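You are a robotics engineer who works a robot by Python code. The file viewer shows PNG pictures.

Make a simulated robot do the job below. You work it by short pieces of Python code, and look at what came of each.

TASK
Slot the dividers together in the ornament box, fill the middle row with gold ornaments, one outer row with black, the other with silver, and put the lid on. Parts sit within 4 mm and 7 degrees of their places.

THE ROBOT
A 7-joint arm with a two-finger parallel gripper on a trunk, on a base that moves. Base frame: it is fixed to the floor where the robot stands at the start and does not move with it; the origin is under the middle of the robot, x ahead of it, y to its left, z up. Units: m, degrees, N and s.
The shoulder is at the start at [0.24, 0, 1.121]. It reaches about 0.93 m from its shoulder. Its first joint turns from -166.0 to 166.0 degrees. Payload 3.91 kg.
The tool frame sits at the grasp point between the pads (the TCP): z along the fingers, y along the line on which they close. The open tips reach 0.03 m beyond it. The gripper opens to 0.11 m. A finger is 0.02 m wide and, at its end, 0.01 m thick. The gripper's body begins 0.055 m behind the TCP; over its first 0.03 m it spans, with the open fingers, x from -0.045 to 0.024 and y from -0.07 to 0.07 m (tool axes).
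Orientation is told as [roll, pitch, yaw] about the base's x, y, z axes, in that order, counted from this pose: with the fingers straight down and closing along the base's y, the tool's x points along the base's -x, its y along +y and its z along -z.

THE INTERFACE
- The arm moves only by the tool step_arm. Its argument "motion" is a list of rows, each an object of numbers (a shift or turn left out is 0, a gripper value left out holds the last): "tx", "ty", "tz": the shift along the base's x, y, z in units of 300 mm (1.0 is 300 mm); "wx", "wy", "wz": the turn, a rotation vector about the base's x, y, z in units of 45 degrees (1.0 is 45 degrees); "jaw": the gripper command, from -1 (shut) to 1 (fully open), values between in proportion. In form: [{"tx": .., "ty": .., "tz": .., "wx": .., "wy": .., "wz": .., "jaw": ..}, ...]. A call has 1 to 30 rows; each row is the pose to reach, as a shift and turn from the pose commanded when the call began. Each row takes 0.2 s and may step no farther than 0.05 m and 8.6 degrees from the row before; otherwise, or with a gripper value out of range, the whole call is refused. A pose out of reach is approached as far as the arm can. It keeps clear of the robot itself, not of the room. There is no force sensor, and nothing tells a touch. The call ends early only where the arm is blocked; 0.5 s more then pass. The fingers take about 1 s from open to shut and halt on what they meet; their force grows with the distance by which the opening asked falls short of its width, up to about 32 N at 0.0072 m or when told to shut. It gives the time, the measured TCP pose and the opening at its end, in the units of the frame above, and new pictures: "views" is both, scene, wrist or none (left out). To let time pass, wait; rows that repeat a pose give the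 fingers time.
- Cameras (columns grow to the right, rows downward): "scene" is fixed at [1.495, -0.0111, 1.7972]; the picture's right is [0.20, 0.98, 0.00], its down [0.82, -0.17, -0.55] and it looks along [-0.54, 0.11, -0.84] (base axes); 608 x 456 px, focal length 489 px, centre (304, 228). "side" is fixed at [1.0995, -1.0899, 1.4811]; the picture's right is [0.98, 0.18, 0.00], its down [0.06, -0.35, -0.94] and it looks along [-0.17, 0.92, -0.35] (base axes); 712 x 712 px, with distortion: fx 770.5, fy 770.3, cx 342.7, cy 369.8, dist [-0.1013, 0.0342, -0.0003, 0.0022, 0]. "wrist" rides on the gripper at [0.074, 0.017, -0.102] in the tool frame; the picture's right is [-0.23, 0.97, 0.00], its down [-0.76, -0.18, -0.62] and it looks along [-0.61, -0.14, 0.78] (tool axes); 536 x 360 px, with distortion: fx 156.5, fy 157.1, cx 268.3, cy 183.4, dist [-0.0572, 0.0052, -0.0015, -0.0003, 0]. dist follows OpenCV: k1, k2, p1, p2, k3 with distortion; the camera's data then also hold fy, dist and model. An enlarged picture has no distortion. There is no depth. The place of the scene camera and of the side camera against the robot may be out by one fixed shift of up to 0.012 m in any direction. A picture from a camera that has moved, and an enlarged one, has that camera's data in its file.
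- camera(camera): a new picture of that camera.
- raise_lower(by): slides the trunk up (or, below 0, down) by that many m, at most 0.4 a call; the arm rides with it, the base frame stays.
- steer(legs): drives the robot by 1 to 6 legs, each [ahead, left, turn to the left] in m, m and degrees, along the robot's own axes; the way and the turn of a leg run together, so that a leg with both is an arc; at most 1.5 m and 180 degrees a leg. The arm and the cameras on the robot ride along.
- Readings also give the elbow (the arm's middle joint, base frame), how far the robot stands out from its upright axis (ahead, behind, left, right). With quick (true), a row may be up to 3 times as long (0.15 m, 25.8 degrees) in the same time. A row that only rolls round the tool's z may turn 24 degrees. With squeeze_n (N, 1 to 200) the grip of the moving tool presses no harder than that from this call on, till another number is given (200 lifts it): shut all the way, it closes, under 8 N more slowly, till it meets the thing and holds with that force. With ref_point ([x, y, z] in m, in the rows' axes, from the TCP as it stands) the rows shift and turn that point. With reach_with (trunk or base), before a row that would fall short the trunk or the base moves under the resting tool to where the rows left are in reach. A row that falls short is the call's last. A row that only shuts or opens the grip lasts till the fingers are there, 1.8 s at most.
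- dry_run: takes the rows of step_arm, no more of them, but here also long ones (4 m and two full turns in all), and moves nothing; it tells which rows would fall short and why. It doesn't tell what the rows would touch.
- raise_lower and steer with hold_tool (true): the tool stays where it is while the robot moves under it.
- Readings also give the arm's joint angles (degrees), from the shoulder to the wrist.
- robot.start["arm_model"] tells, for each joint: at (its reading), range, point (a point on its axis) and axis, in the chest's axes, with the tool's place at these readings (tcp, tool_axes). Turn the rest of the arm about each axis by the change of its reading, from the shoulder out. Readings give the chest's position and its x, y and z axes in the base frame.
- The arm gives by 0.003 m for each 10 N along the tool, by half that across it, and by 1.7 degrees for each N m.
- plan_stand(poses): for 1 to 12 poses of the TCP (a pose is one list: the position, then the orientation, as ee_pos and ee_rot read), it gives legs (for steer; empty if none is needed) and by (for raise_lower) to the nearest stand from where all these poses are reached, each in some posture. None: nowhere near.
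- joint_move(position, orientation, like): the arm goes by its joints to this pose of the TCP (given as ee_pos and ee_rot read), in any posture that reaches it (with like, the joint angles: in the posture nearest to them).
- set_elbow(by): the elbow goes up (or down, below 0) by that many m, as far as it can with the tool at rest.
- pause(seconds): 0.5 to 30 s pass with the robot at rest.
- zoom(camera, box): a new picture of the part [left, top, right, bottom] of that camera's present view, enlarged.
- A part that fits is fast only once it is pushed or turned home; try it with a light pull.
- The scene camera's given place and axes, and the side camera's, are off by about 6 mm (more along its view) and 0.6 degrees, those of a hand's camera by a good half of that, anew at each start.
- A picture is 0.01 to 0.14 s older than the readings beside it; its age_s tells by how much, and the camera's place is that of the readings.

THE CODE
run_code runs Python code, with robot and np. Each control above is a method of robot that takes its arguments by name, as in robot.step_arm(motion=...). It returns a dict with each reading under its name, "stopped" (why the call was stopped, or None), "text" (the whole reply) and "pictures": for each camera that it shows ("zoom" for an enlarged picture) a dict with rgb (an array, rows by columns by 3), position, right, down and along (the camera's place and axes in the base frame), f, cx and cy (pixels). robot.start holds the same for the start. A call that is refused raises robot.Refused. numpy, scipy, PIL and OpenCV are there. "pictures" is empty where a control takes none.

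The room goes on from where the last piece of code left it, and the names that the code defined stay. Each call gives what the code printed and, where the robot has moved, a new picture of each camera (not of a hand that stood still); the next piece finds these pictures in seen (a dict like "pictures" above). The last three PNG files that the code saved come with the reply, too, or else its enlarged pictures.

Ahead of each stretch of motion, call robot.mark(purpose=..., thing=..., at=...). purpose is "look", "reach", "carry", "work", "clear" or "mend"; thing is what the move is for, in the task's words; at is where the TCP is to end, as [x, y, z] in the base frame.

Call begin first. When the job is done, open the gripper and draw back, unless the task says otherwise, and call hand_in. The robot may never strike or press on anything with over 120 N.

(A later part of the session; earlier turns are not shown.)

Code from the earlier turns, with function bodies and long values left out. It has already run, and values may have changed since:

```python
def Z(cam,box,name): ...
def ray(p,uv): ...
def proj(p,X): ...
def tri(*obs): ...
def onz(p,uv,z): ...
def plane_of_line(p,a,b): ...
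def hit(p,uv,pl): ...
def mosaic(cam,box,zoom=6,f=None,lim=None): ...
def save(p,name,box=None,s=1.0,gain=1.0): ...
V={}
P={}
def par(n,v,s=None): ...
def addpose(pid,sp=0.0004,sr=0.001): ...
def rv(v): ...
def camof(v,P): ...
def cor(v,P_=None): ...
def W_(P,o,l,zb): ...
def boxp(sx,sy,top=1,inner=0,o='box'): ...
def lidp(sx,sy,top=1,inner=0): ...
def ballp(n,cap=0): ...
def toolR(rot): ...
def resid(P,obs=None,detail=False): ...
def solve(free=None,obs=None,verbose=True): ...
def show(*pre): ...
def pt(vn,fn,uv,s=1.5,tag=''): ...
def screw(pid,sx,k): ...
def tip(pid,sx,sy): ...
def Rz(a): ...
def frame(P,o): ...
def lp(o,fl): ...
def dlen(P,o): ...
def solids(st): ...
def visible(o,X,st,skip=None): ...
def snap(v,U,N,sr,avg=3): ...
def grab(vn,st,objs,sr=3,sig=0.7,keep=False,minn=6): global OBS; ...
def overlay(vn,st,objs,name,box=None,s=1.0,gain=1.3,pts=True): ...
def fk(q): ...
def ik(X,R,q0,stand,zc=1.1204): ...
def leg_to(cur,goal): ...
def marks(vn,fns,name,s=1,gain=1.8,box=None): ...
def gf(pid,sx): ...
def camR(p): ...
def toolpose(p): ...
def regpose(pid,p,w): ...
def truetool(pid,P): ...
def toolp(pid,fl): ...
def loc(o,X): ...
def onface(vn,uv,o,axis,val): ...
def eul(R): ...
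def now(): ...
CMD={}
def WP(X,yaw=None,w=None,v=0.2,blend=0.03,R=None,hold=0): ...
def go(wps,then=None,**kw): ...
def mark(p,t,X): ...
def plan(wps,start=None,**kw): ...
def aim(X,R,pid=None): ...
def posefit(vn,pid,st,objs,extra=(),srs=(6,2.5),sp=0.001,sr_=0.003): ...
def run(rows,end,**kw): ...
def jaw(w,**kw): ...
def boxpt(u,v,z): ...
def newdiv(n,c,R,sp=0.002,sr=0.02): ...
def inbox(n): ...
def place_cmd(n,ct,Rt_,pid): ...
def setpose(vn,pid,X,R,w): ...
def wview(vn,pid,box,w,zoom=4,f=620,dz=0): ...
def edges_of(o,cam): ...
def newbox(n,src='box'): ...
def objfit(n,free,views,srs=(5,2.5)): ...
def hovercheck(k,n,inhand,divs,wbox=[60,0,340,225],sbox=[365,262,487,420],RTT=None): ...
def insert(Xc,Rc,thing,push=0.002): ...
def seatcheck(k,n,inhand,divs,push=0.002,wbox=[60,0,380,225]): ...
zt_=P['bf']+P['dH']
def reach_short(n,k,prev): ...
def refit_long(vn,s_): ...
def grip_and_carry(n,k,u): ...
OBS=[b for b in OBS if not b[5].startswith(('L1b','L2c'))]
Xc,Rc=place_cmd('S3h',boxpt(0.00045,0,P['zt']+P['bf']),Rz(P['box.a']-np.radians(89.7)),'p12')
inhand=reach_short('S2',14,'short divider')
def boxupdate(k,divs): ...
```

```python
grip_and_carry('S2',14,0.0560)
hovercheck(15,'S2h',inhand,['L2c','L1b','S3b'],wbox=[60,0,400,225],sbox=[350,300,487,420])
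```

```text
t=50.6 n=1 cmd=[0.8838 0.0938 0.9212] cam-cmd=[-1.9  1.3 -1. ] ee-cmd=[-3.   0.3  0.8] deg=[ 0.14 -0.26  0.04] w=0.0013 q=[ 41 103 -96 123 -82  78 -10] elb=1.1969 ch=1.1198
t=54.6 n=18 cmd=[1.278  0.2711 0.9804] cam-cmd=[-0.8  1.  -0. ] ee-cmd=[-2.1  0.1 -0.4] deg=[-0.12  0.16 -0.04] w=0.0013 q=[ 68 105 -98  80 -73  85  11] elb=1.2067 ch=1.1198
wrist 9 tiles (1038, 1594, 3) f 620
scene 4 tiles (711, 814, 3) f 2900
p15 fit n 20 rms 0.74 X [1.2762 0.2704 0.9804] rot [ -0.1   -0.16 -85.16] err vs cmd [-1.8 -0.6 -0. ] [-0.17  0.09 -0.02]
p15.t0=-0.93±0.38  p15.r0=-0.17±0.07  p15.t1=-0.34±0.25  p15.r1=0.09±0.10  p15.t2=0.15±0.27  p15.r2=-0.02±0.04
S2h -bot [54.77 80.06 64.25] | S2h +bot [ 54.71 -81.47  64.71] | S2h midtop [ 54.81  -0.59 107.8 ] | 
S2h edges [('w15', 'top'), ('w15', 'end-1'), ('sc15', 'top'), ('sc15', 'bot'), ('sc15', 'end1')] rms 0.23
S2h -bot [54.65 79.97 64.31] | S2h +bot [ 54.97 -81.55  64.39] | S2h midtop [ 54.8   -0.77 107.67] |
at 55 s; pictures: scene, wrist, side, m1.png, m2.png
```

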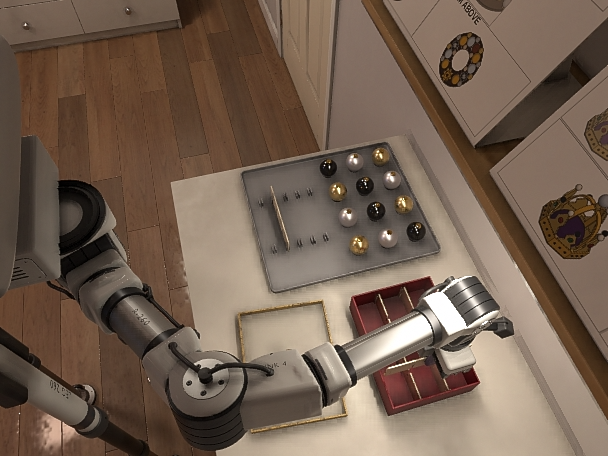

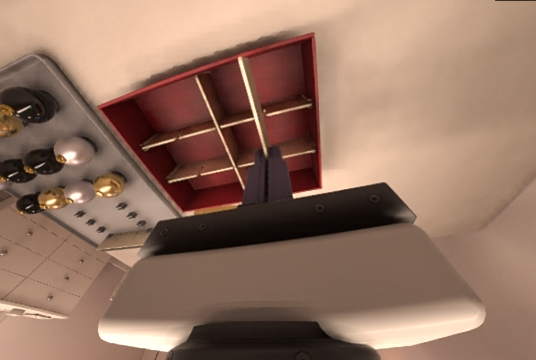

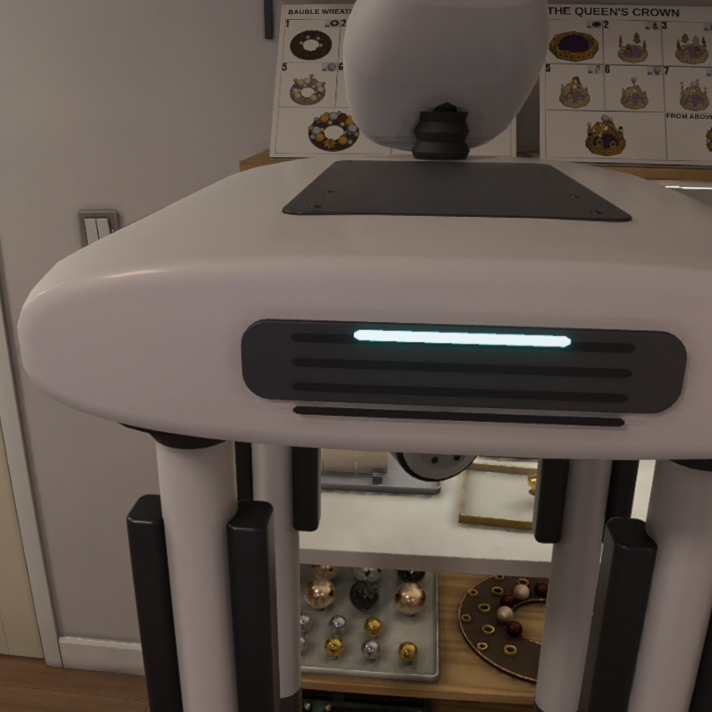

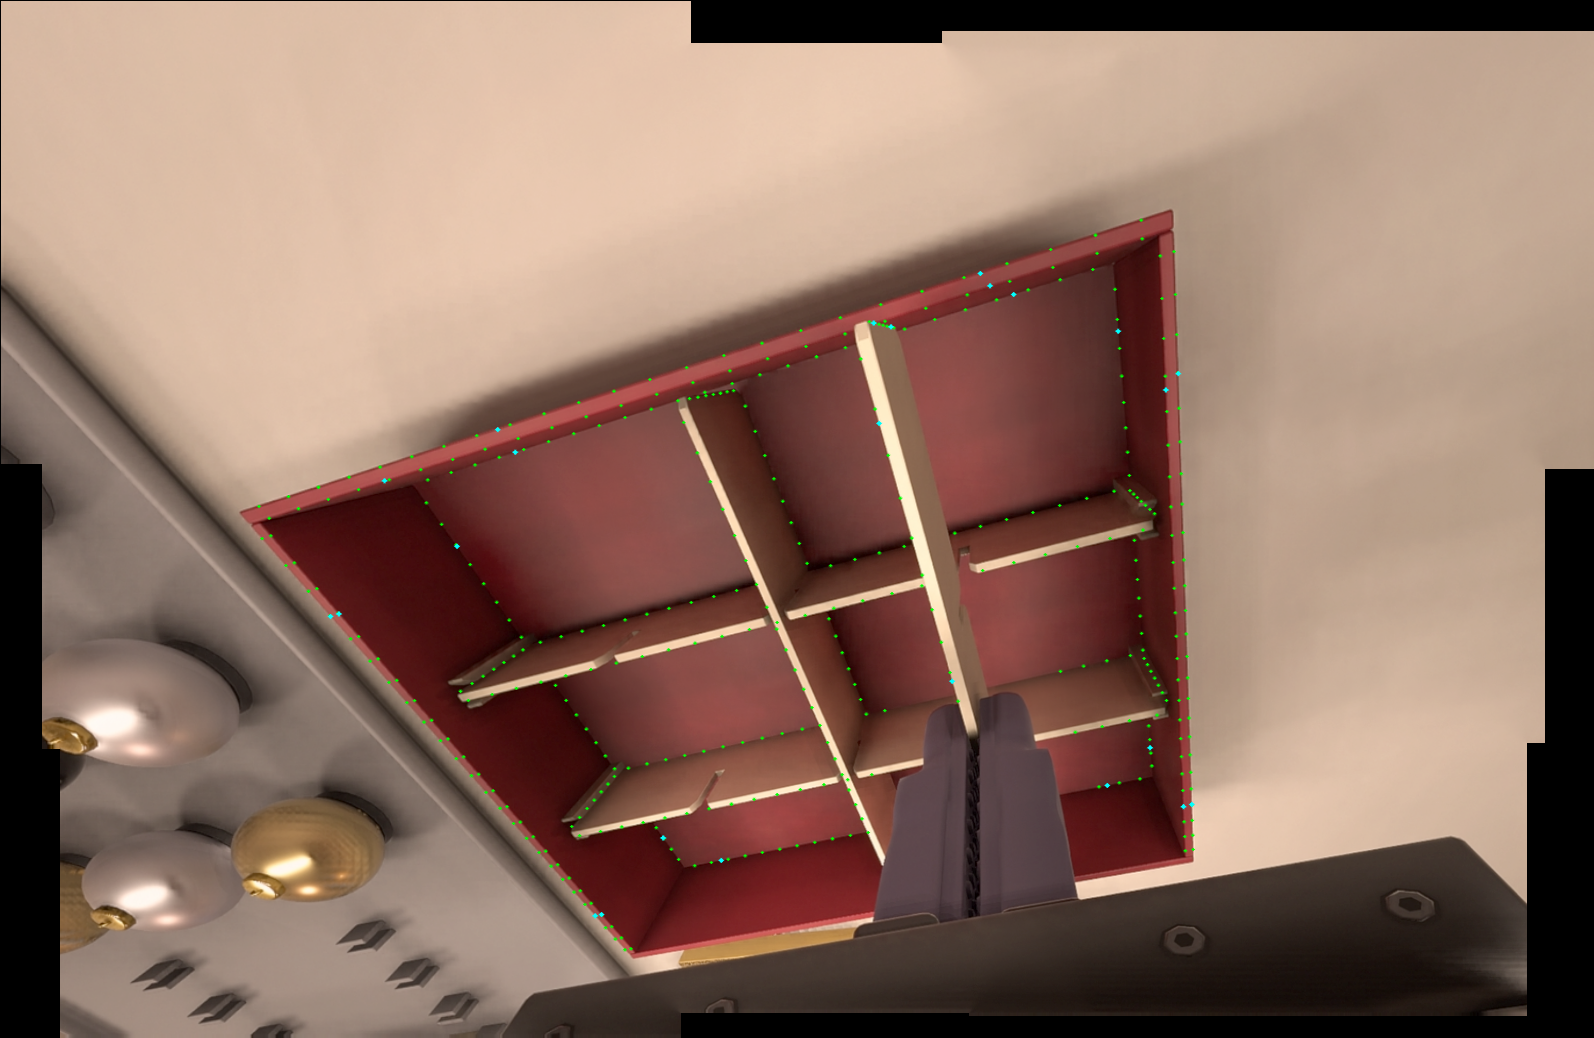

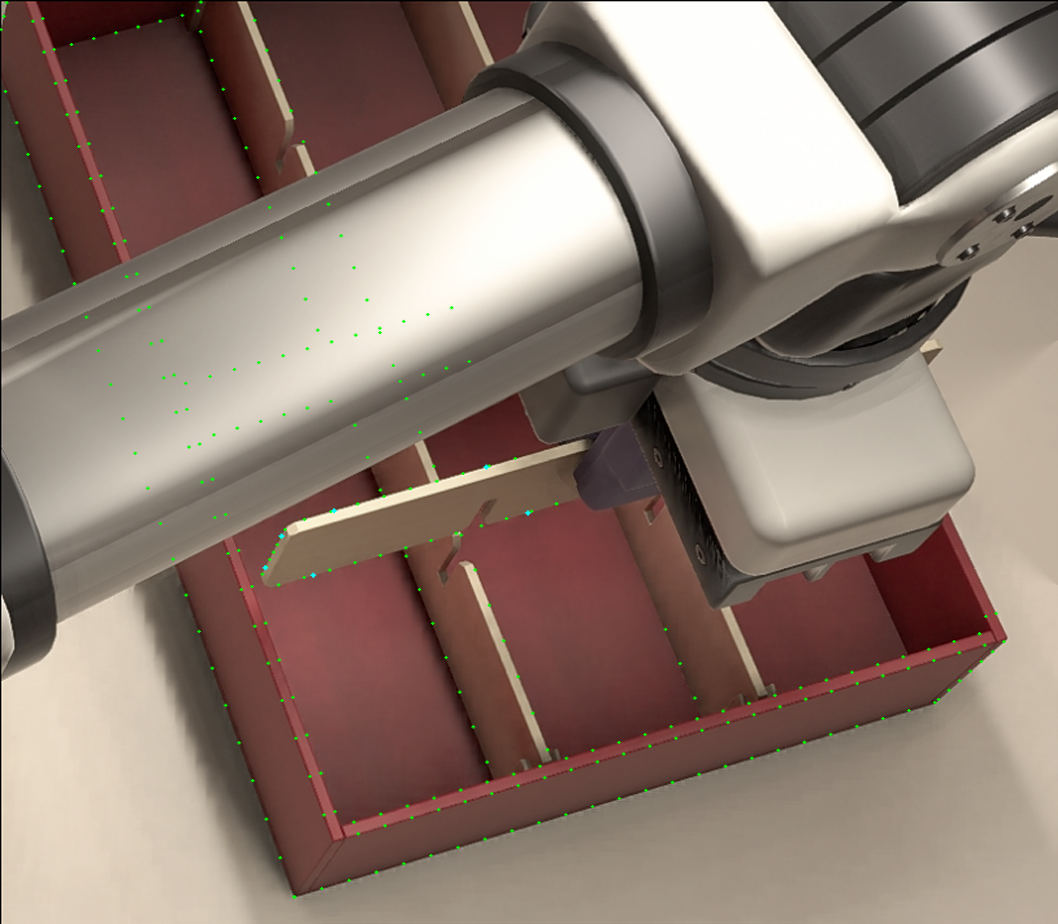

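```python
Xc,Rc=place_cmd('S2h',boxpt(0.0559,0,P['zt']+P['bf']),Rz(P['box.a']-np.radians(89.75)),'p15');print((Xc-CMD['X'])*1e3,eul(Rc))
r=insert(Xc,Rc,'short divider')
seatcheck(16,'S2b',inhand,['L2c','L1b','S3b'],wbox=[40,0,420,225])
```

```text
[  1.0355   0.8525 -60.5391] [ -0.0173   0.0292 -85.0037]
t=56.9 n=10 cmd=[1.2791 0.2719 0.9179] cam-cmd=[0.5 0.7 3.7] ee-cmd=[-1.9 -0.5  2.6] deg=[-0.29 -0.   -0.  ] w=0.0013 q=[  67  101 -102   81  -77   80   12] elb=1.1785 ch=1.1199
wrist 12 tiles (1052, 1783, 3) f 620
p16 fit n 18 rms 0.5 X [1.2778 0.2714 0.92  ] rot [ -0.06  -0.08 -85.17] err vs cmd [-1.3 -0.5  2.1] [-0.11  0.03 -0.17]
p16.t0=-0.33±0.35  p16.r0=-0.11±0.07  p16.t1=-0.35±0.15  p16.r1=0.03±0.11  p16.t2=0.06±0.30  p16.r2=-0.17±0.03
S2b -bot [56.44 80.99  3.95] | S2b +bot [ 56.34 -80.54   4.16] | S2b midtop [56.44  0.28 47.37] |
at 57 s; pictures: scene, wrist, side, m1.png
```

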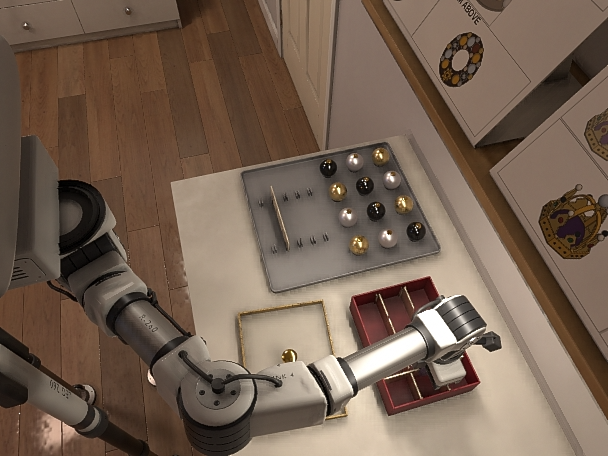

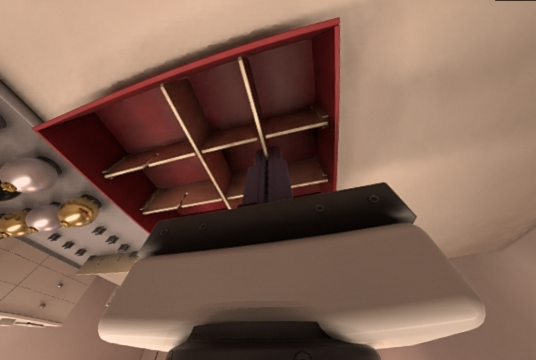

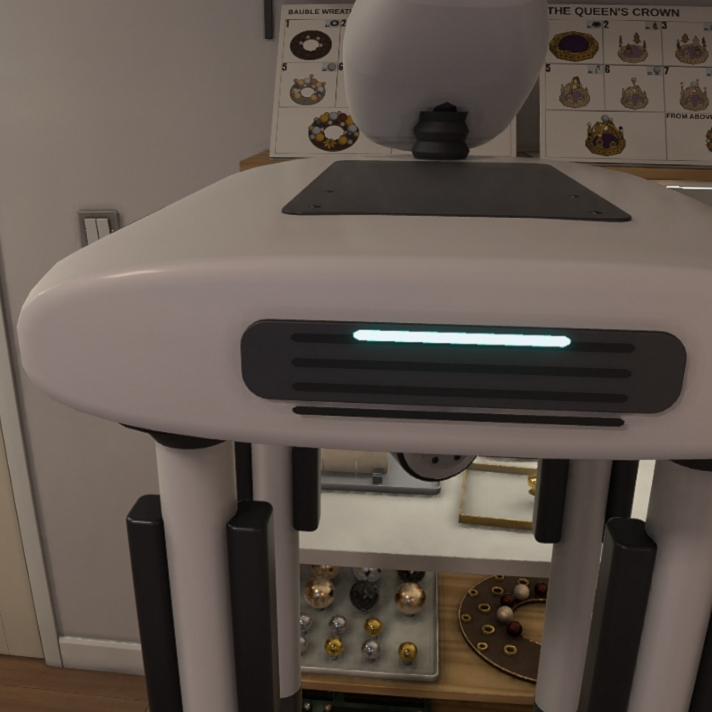

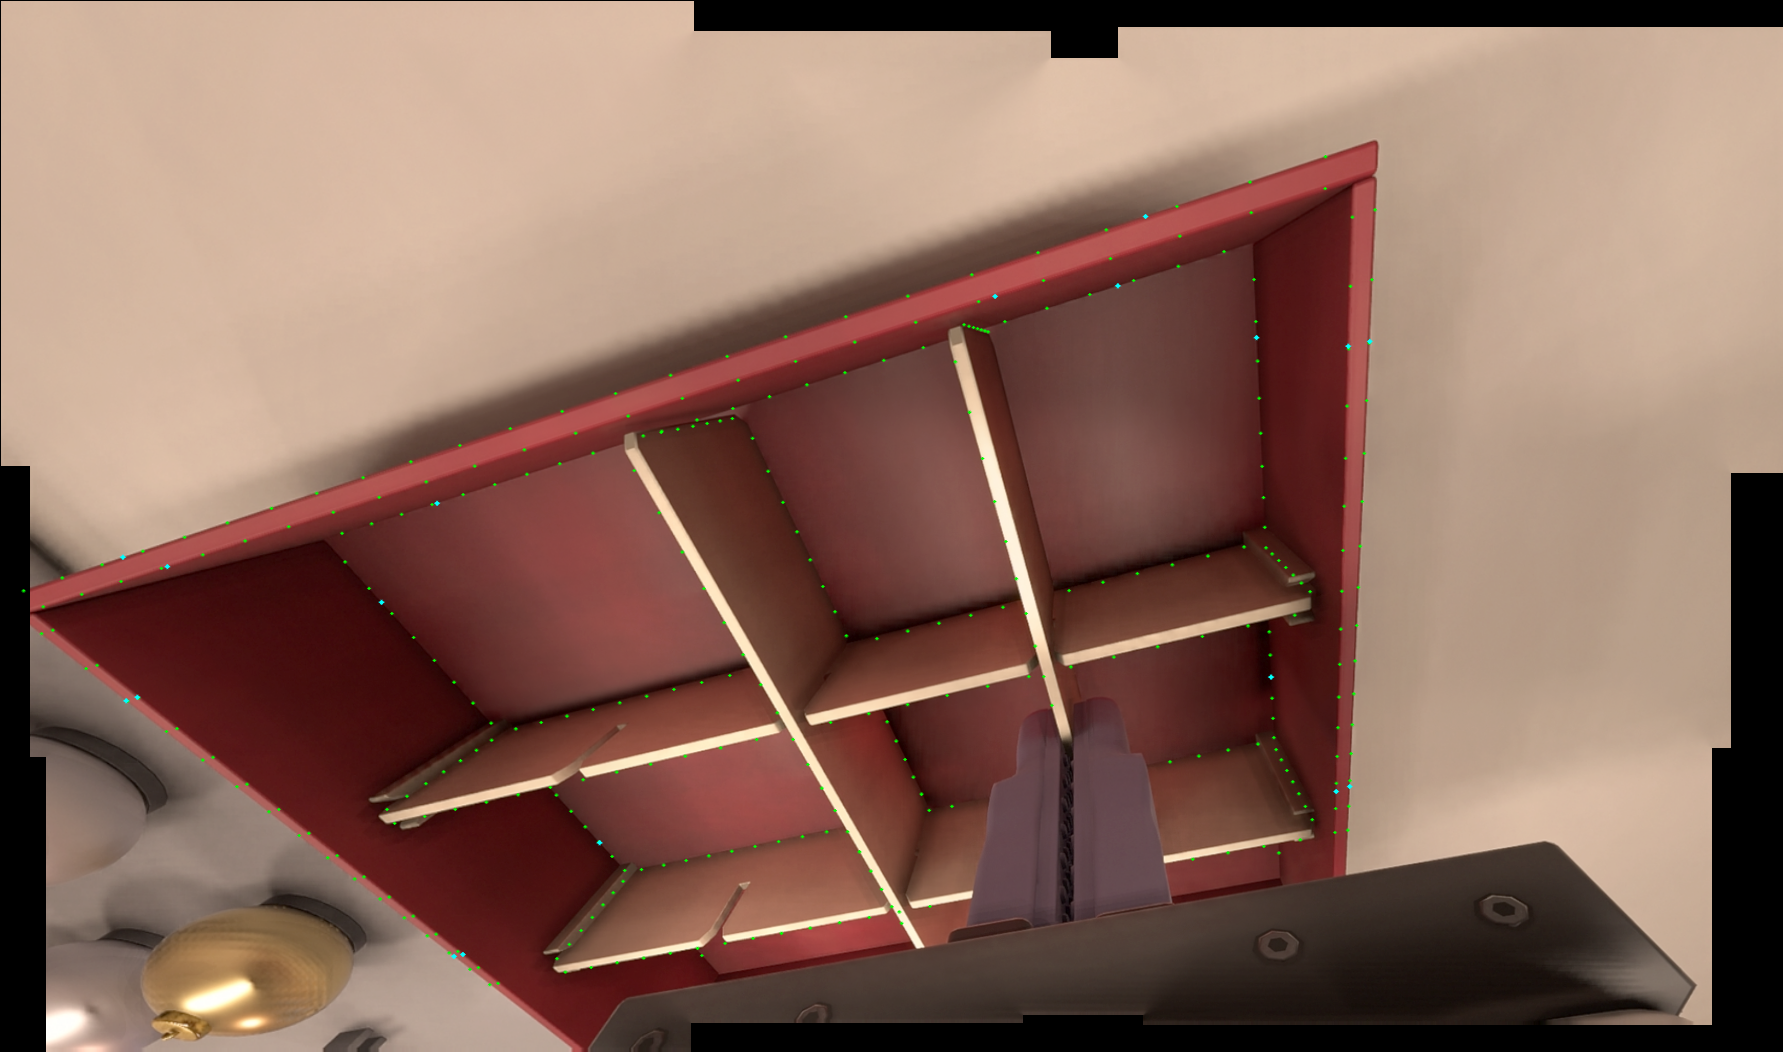

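```python
inhand=reach_short('S1',17,'short divider')
boxupdate(17,['L2c','L1b','S3b','S2b'])
```

```text
t=57.7 n=1 cmd=[1.2791 0.2719 0.9179] cam-cmd=[-0.2 -0.1  0.8] ee-cmd=[-3.2 -1.   0.3] deg=[-0.35 -0.12 -0.06] w=0.0143 q=[  67  101 -102   81  -77   80   12] elb=1.182 ch=1.1198
t=61.7 n=18 cmd=[0.8861 0.0638 0.9212] cam-cmd=[-1.1  0.1  1.4] ee-cmd=[-2.1 -1.3  2.3] deg=[ 0.05 -0.46  0.1 ] w=0.0143 q=[ 42 104 -95 128 -82  78  -6] elb=1.1996 ch=1.12
wrist 9 tiles (1065, 1495, 3) f 620
p17 fit n 206 rms 0.24 X [0.8857 0.0632 0.9216] rot [ 0.02 -0.17  4.73] err vs cmd [-0.3 -0.6  0.5] [ 0.03 -0.17  0.01]
p17.t0=0.05±0.29  p17.r0=0.03±0.11  p17.t1=-0.71±0.29  p17.r1=-0.17±0.11  p17.t2=0.64±0.36  p17.r2=0.01±0.03
divider in tool [0.0005 0.0006 0.0582] [-0.3112  0.1722 -0.0046]
scene 6 tiles (889, 862, 3) f 2900
b17 edges 12 rms 0.54
b17.x=1221.65±0.07  b17.y=265.72±0.08  b17.a=4.95±0.05
box.x=1221.62±0.48  box.y=265.40±0.46  box.a=4.86±0.05
at 62 s; pictures: scene, wrist, side, m1.png, m2.png
```

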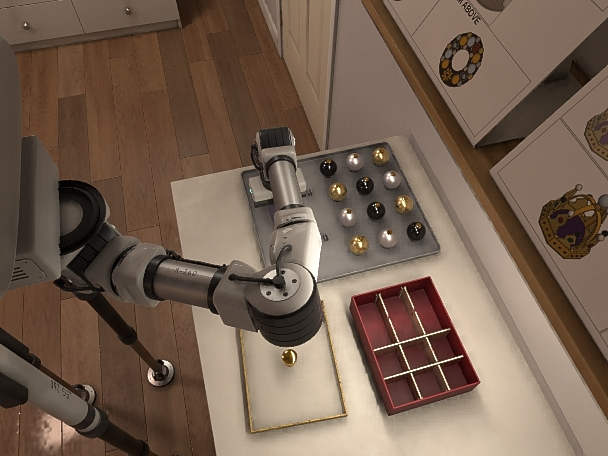

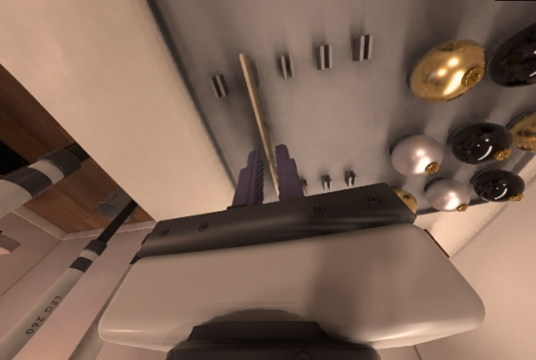

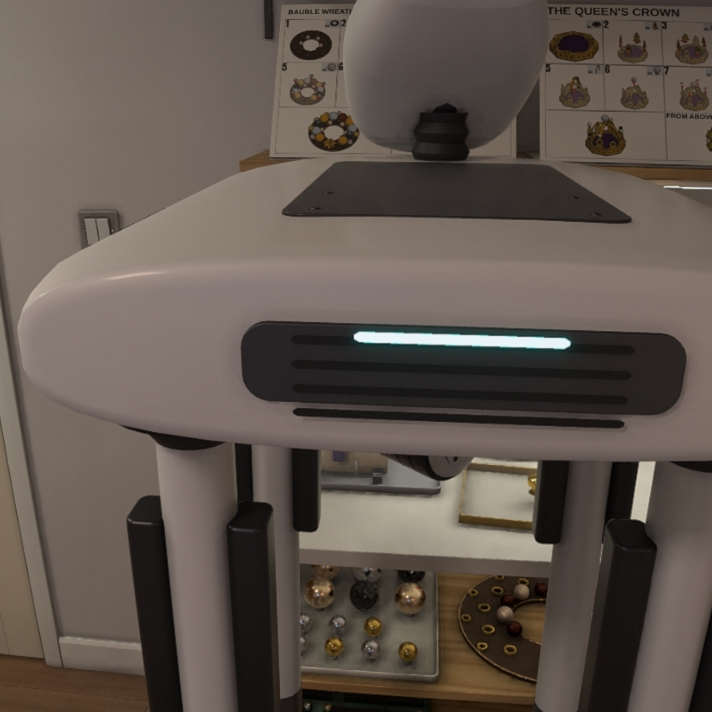

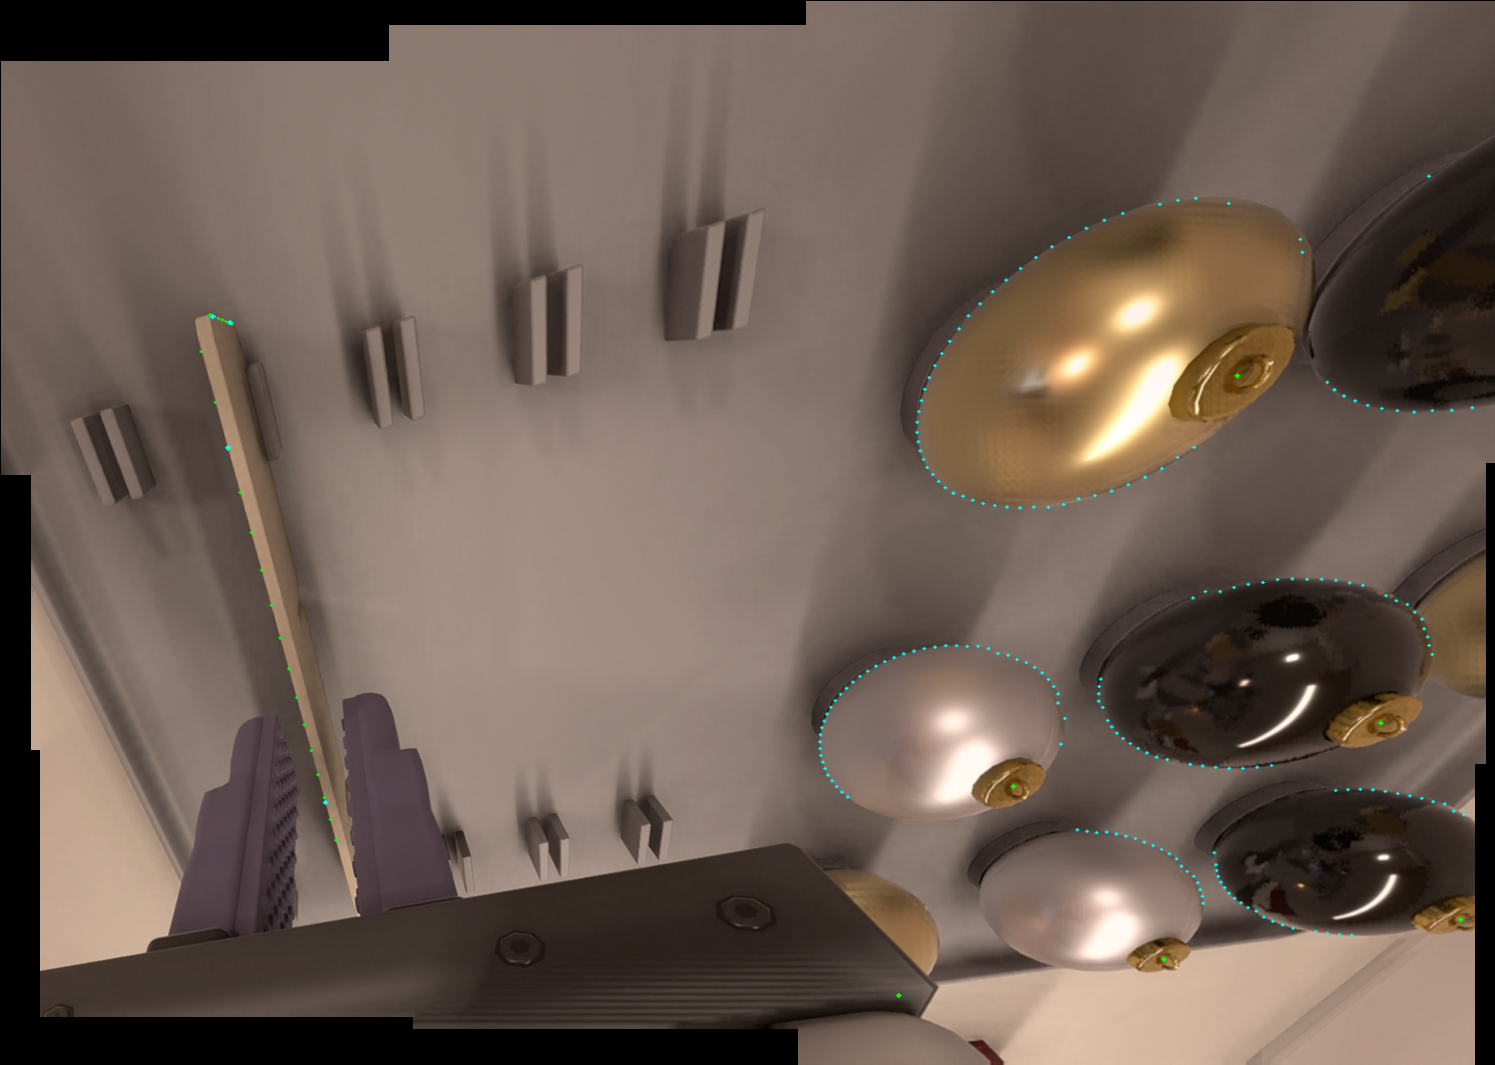

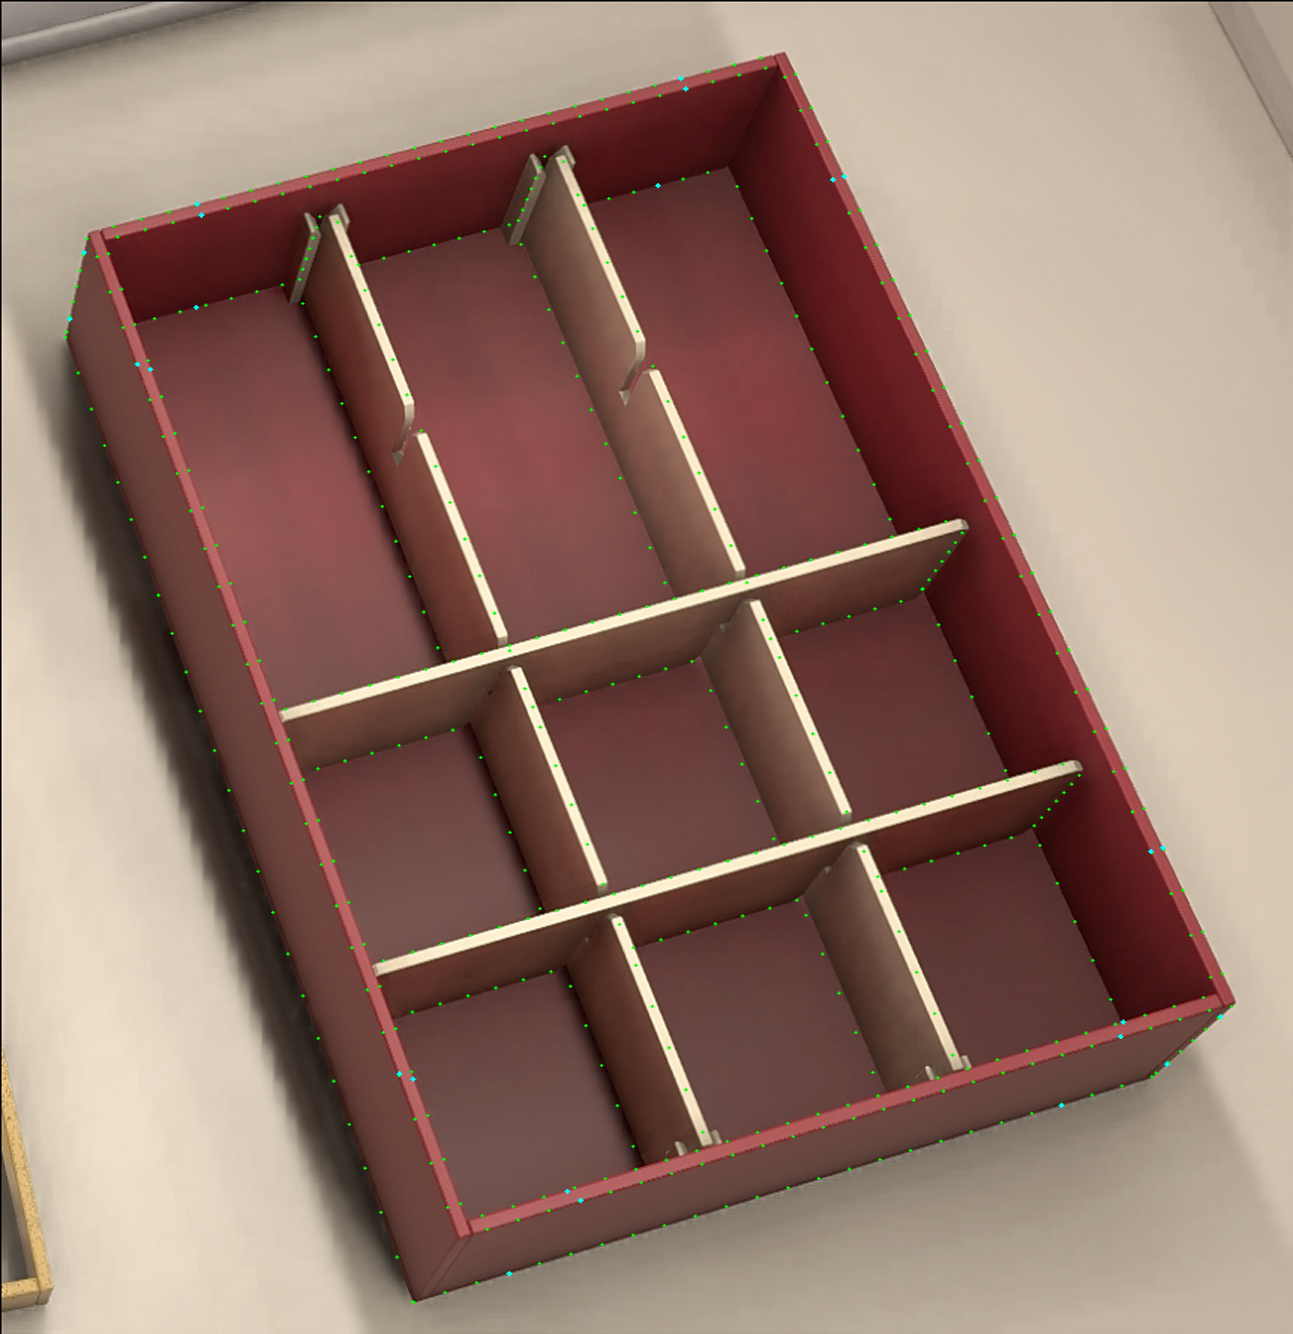

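```python
for nm,uvs in(('L1',[(409,403),(422,435)]),('L2',[(640,340),(655,372)])):
    q=np.array([onface('sc17',np.array(uv)/1.5,'box',2,zt_) for uv in uvs]);print(nm,q.mean(0))
newdiv('L1b',boxpt(0.0006,-0.0271,P['zt']+P['bf']),Rz(P['box.a']));newdiv('L2c',boxpt(0.0004,0.0282,P['zt']+P['bf']),Rz(P['box.a']))
grip_and_carry('S1',17,-0.0546)
hovercheck(18,'S1h',inhand,['L2c','L1b','S3b','S2b'],wbox=[130,0,470,225],sbox=[335,262,470,380])
```

```text
L1 [-54.5376 -27.0751  47.1296]
L2 [-54.5756  28.3153  47.1296]
t=62.5 n=1 cmd=[0.8861 0.0638 0.9212] cam-cmd=[-1.3  0.5  1.4] ee-cmd=[-2.2 -1.1  2.3] deg=[ 0.11 -0.43  0.05] w=0.0014 q=[ 42 104 -95 128 -82  78  -5] elb=1.1996 ch=1.12
t=66.4 n=17 cmd=[1.168  0.2605 0.9804] cam-cmd=[0.2 1.9 0.7] ee-cmd=[-2.4 -0.1  1.4] deg=[-0.1   0.2   0.07] w=0.0012 q=[ 63 108 -98  91 -72  82  26] elb=1.2263 ch=1.12
wrist 9 tiles (1037, 1596, 3) f 620
scene 4 tiles (700, 802, 3) f 2900
p18 fit n 20 rms 0.74 X [1.167  0.2608 0.981 ] rot [ -0.1   -0.08 -85.02] err vs cmd [-1.   0.3  0.6] [-0.09  0.09  0.03]
p18.t0=-0.22±0.46  p18.r0=-0.09±0.06  p18.t1=0.47±0.22  p18.r1=0.09±0.11  p18.t2=0.89±0.18  p18.r2=0.03±0.03
S1h -bot [-55.06  81.01  63.41] | S1h +bot [-54.97 -80.52  63.65] | S1h midtop [-54.94   0.31 106.84] | 
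S1h edges [('w18', 'top'), ('w18', 'end-1'), ('sc18', 'top'), ('sc18', 'bot')] rms 0.23
S1h -bot [-55.12  80.68  63.56] | S1h +bot [-54.89 -80.85  63.54] | S1h midtop [-55.01  -0.09 106.87] |
at 66 s; pictures: scene, wrist, side, m1.png, m2.png
```

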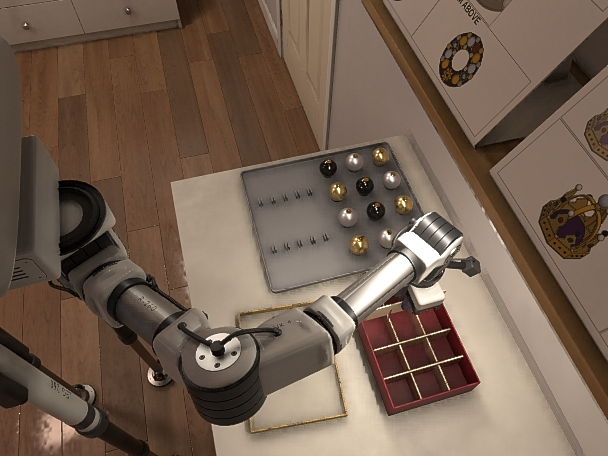

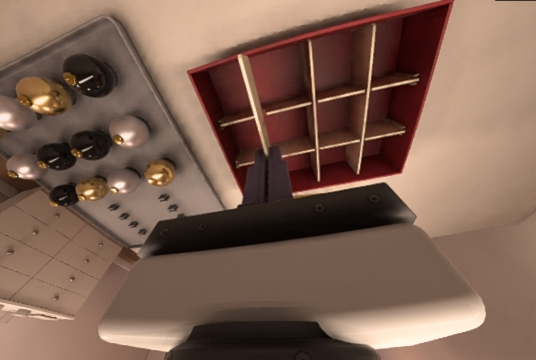

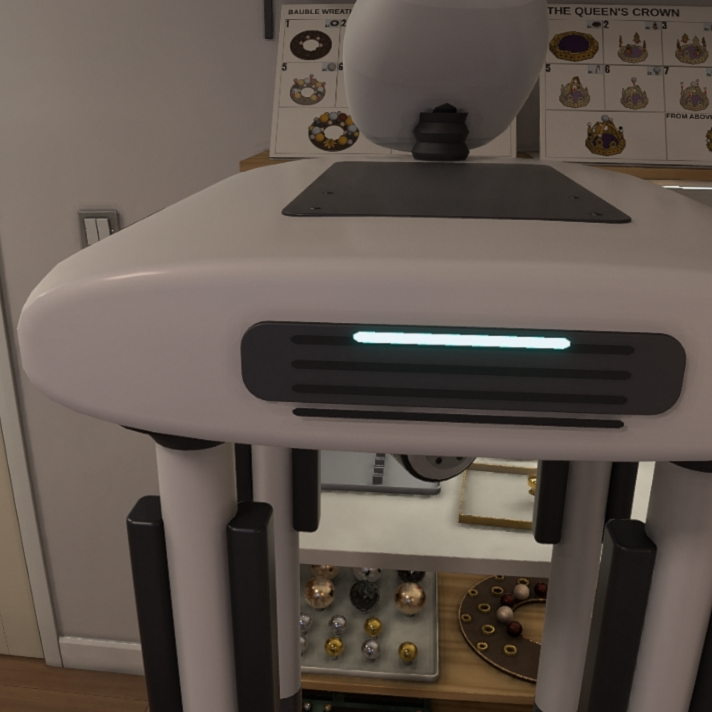

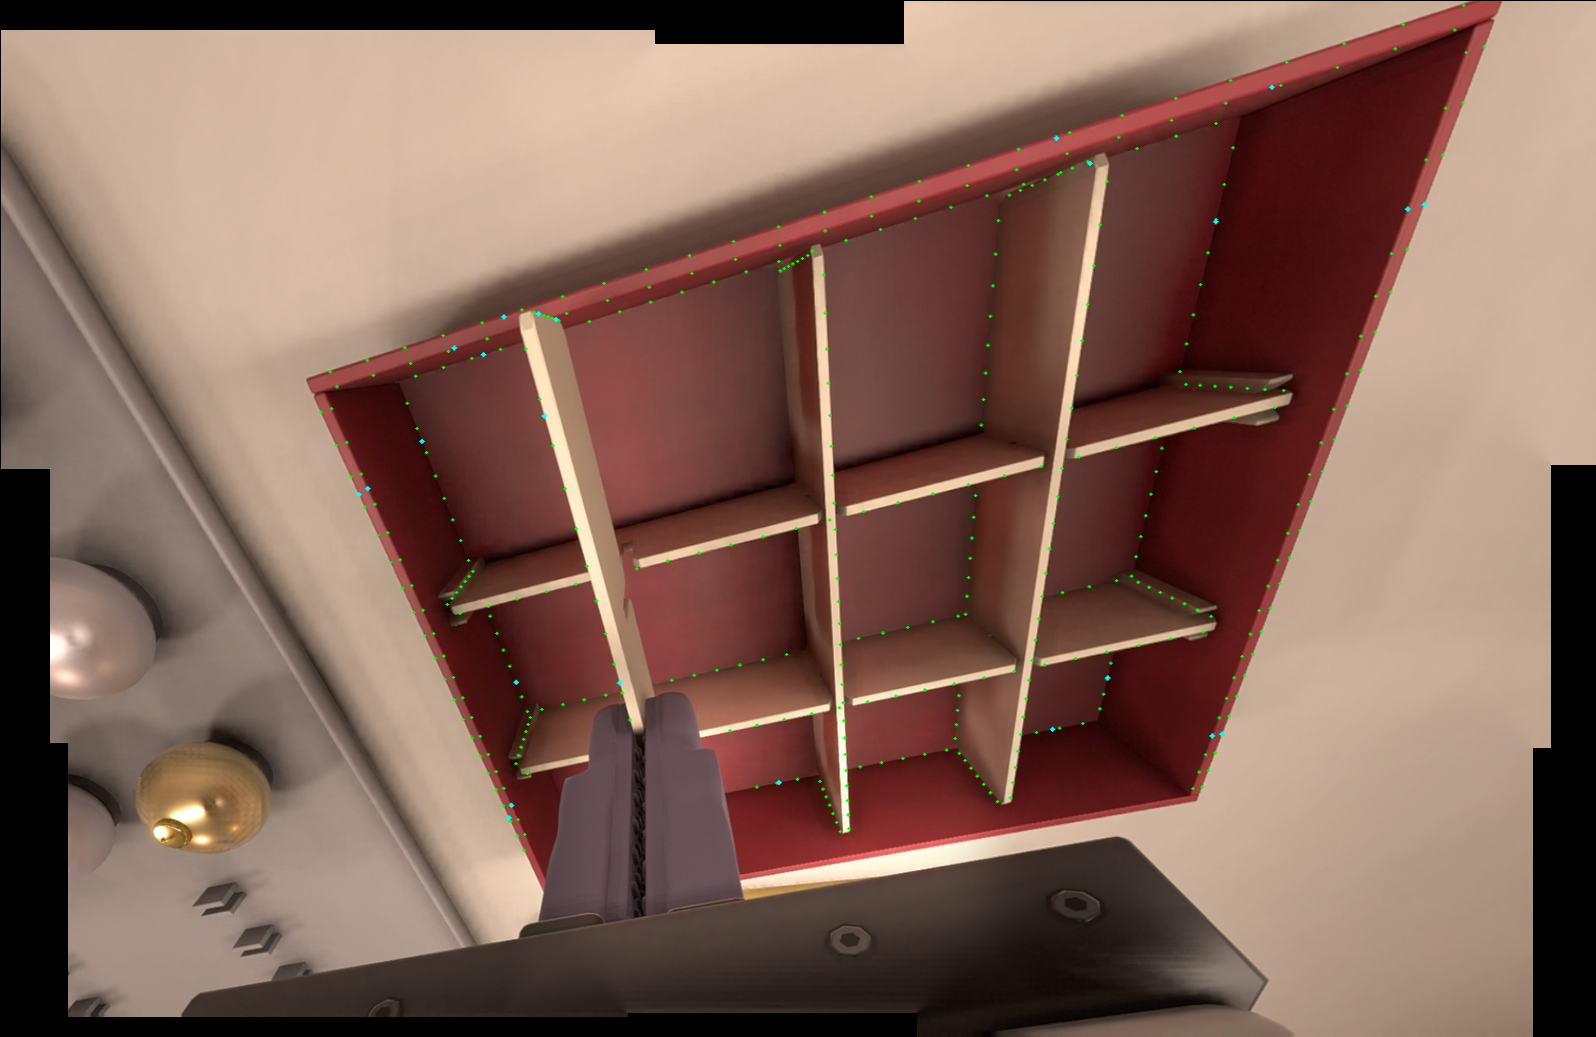

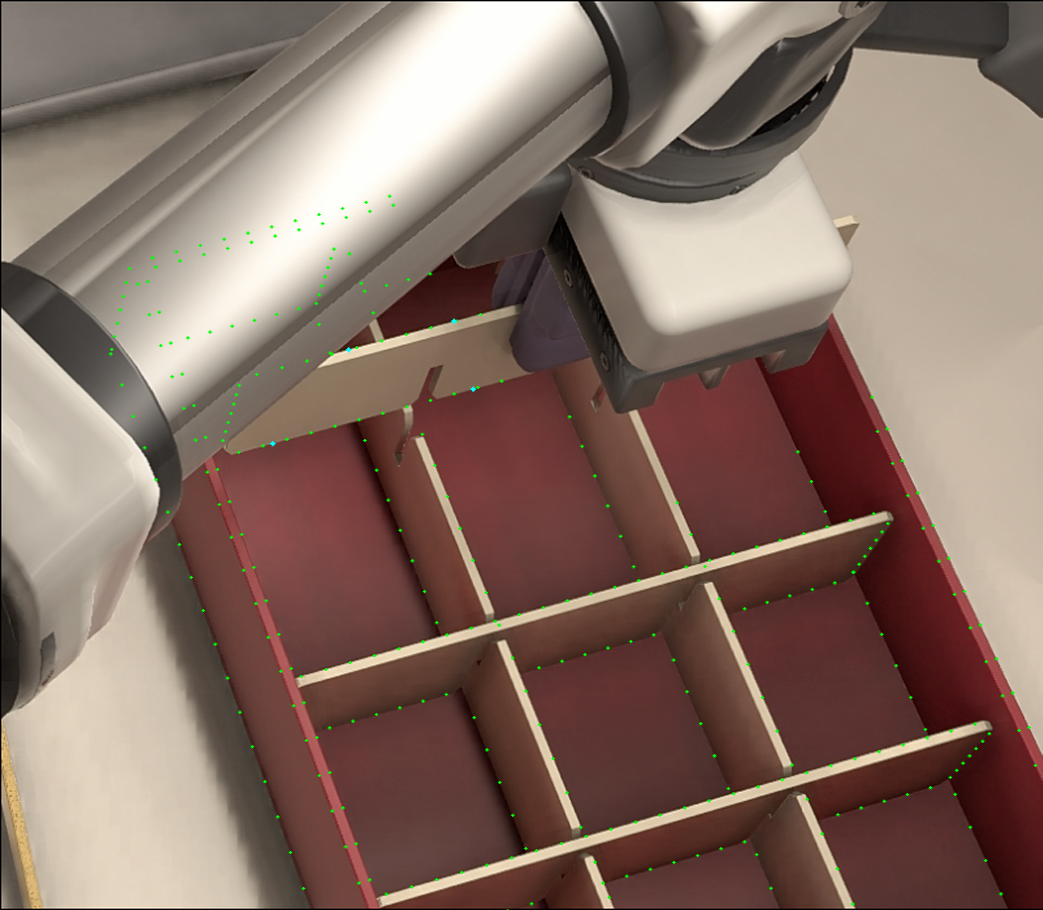

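```python
Xc,Rc=place_cmd('S1h',boxpt(-0.0547,0.0003,P['zt']+P['bf']),Rz(P['box.a']-np.radians(90)),'p18');print((Xc-CMD['X'])*1e3,eul(Rc))
r=insert(Xc,Rc,'short divider')
seatcheck(19,'S1b',inhand,['L2c','L1b','S3b','S2b'],wbox=[130,0,500,225])
```

```text
[  0.2739   0.412  -59.7382] [ -0.0061  -0.005  -85.127 ]
t=68.6 n=10 cmd=[1.1683 0.2609 0.9187] cam-cmd=[-0.7  1.7  3.1] ee-cmd=[-1.2 -0.3  3.6] deg=[-0.18  0.03  0.15] w=0.0012 q=[  62  104 -102   92  -76   78   27] elb=1.1967 ch=1.1193
wrist 12 tiles (1057, 1736, 3) f 620
p19 fit n 18 rms 0.95 X [1.167  0.2609 0.9217] rot [ -0.17  -0.11 -84.97] err vs cmd [-1.3 -0.   3. ] [-0.12  0.15  0.15]
p19.t0=-0.54±0.47  p19.r0=-0.12±0.06  p19.t1=0.21±0.13  p19.r1=0.15±0.13  p19.t2=0.92±0.20  p19.r2=0.15±0.03
S1b -bot [-55.17  81.04   4.01] | S1b +bot [-54.97 -80.48   4.33] | S1b midtop [-54.94   0.37  47.48] |
at 69 s; pictures: scene, wrist, side, m1.png
```

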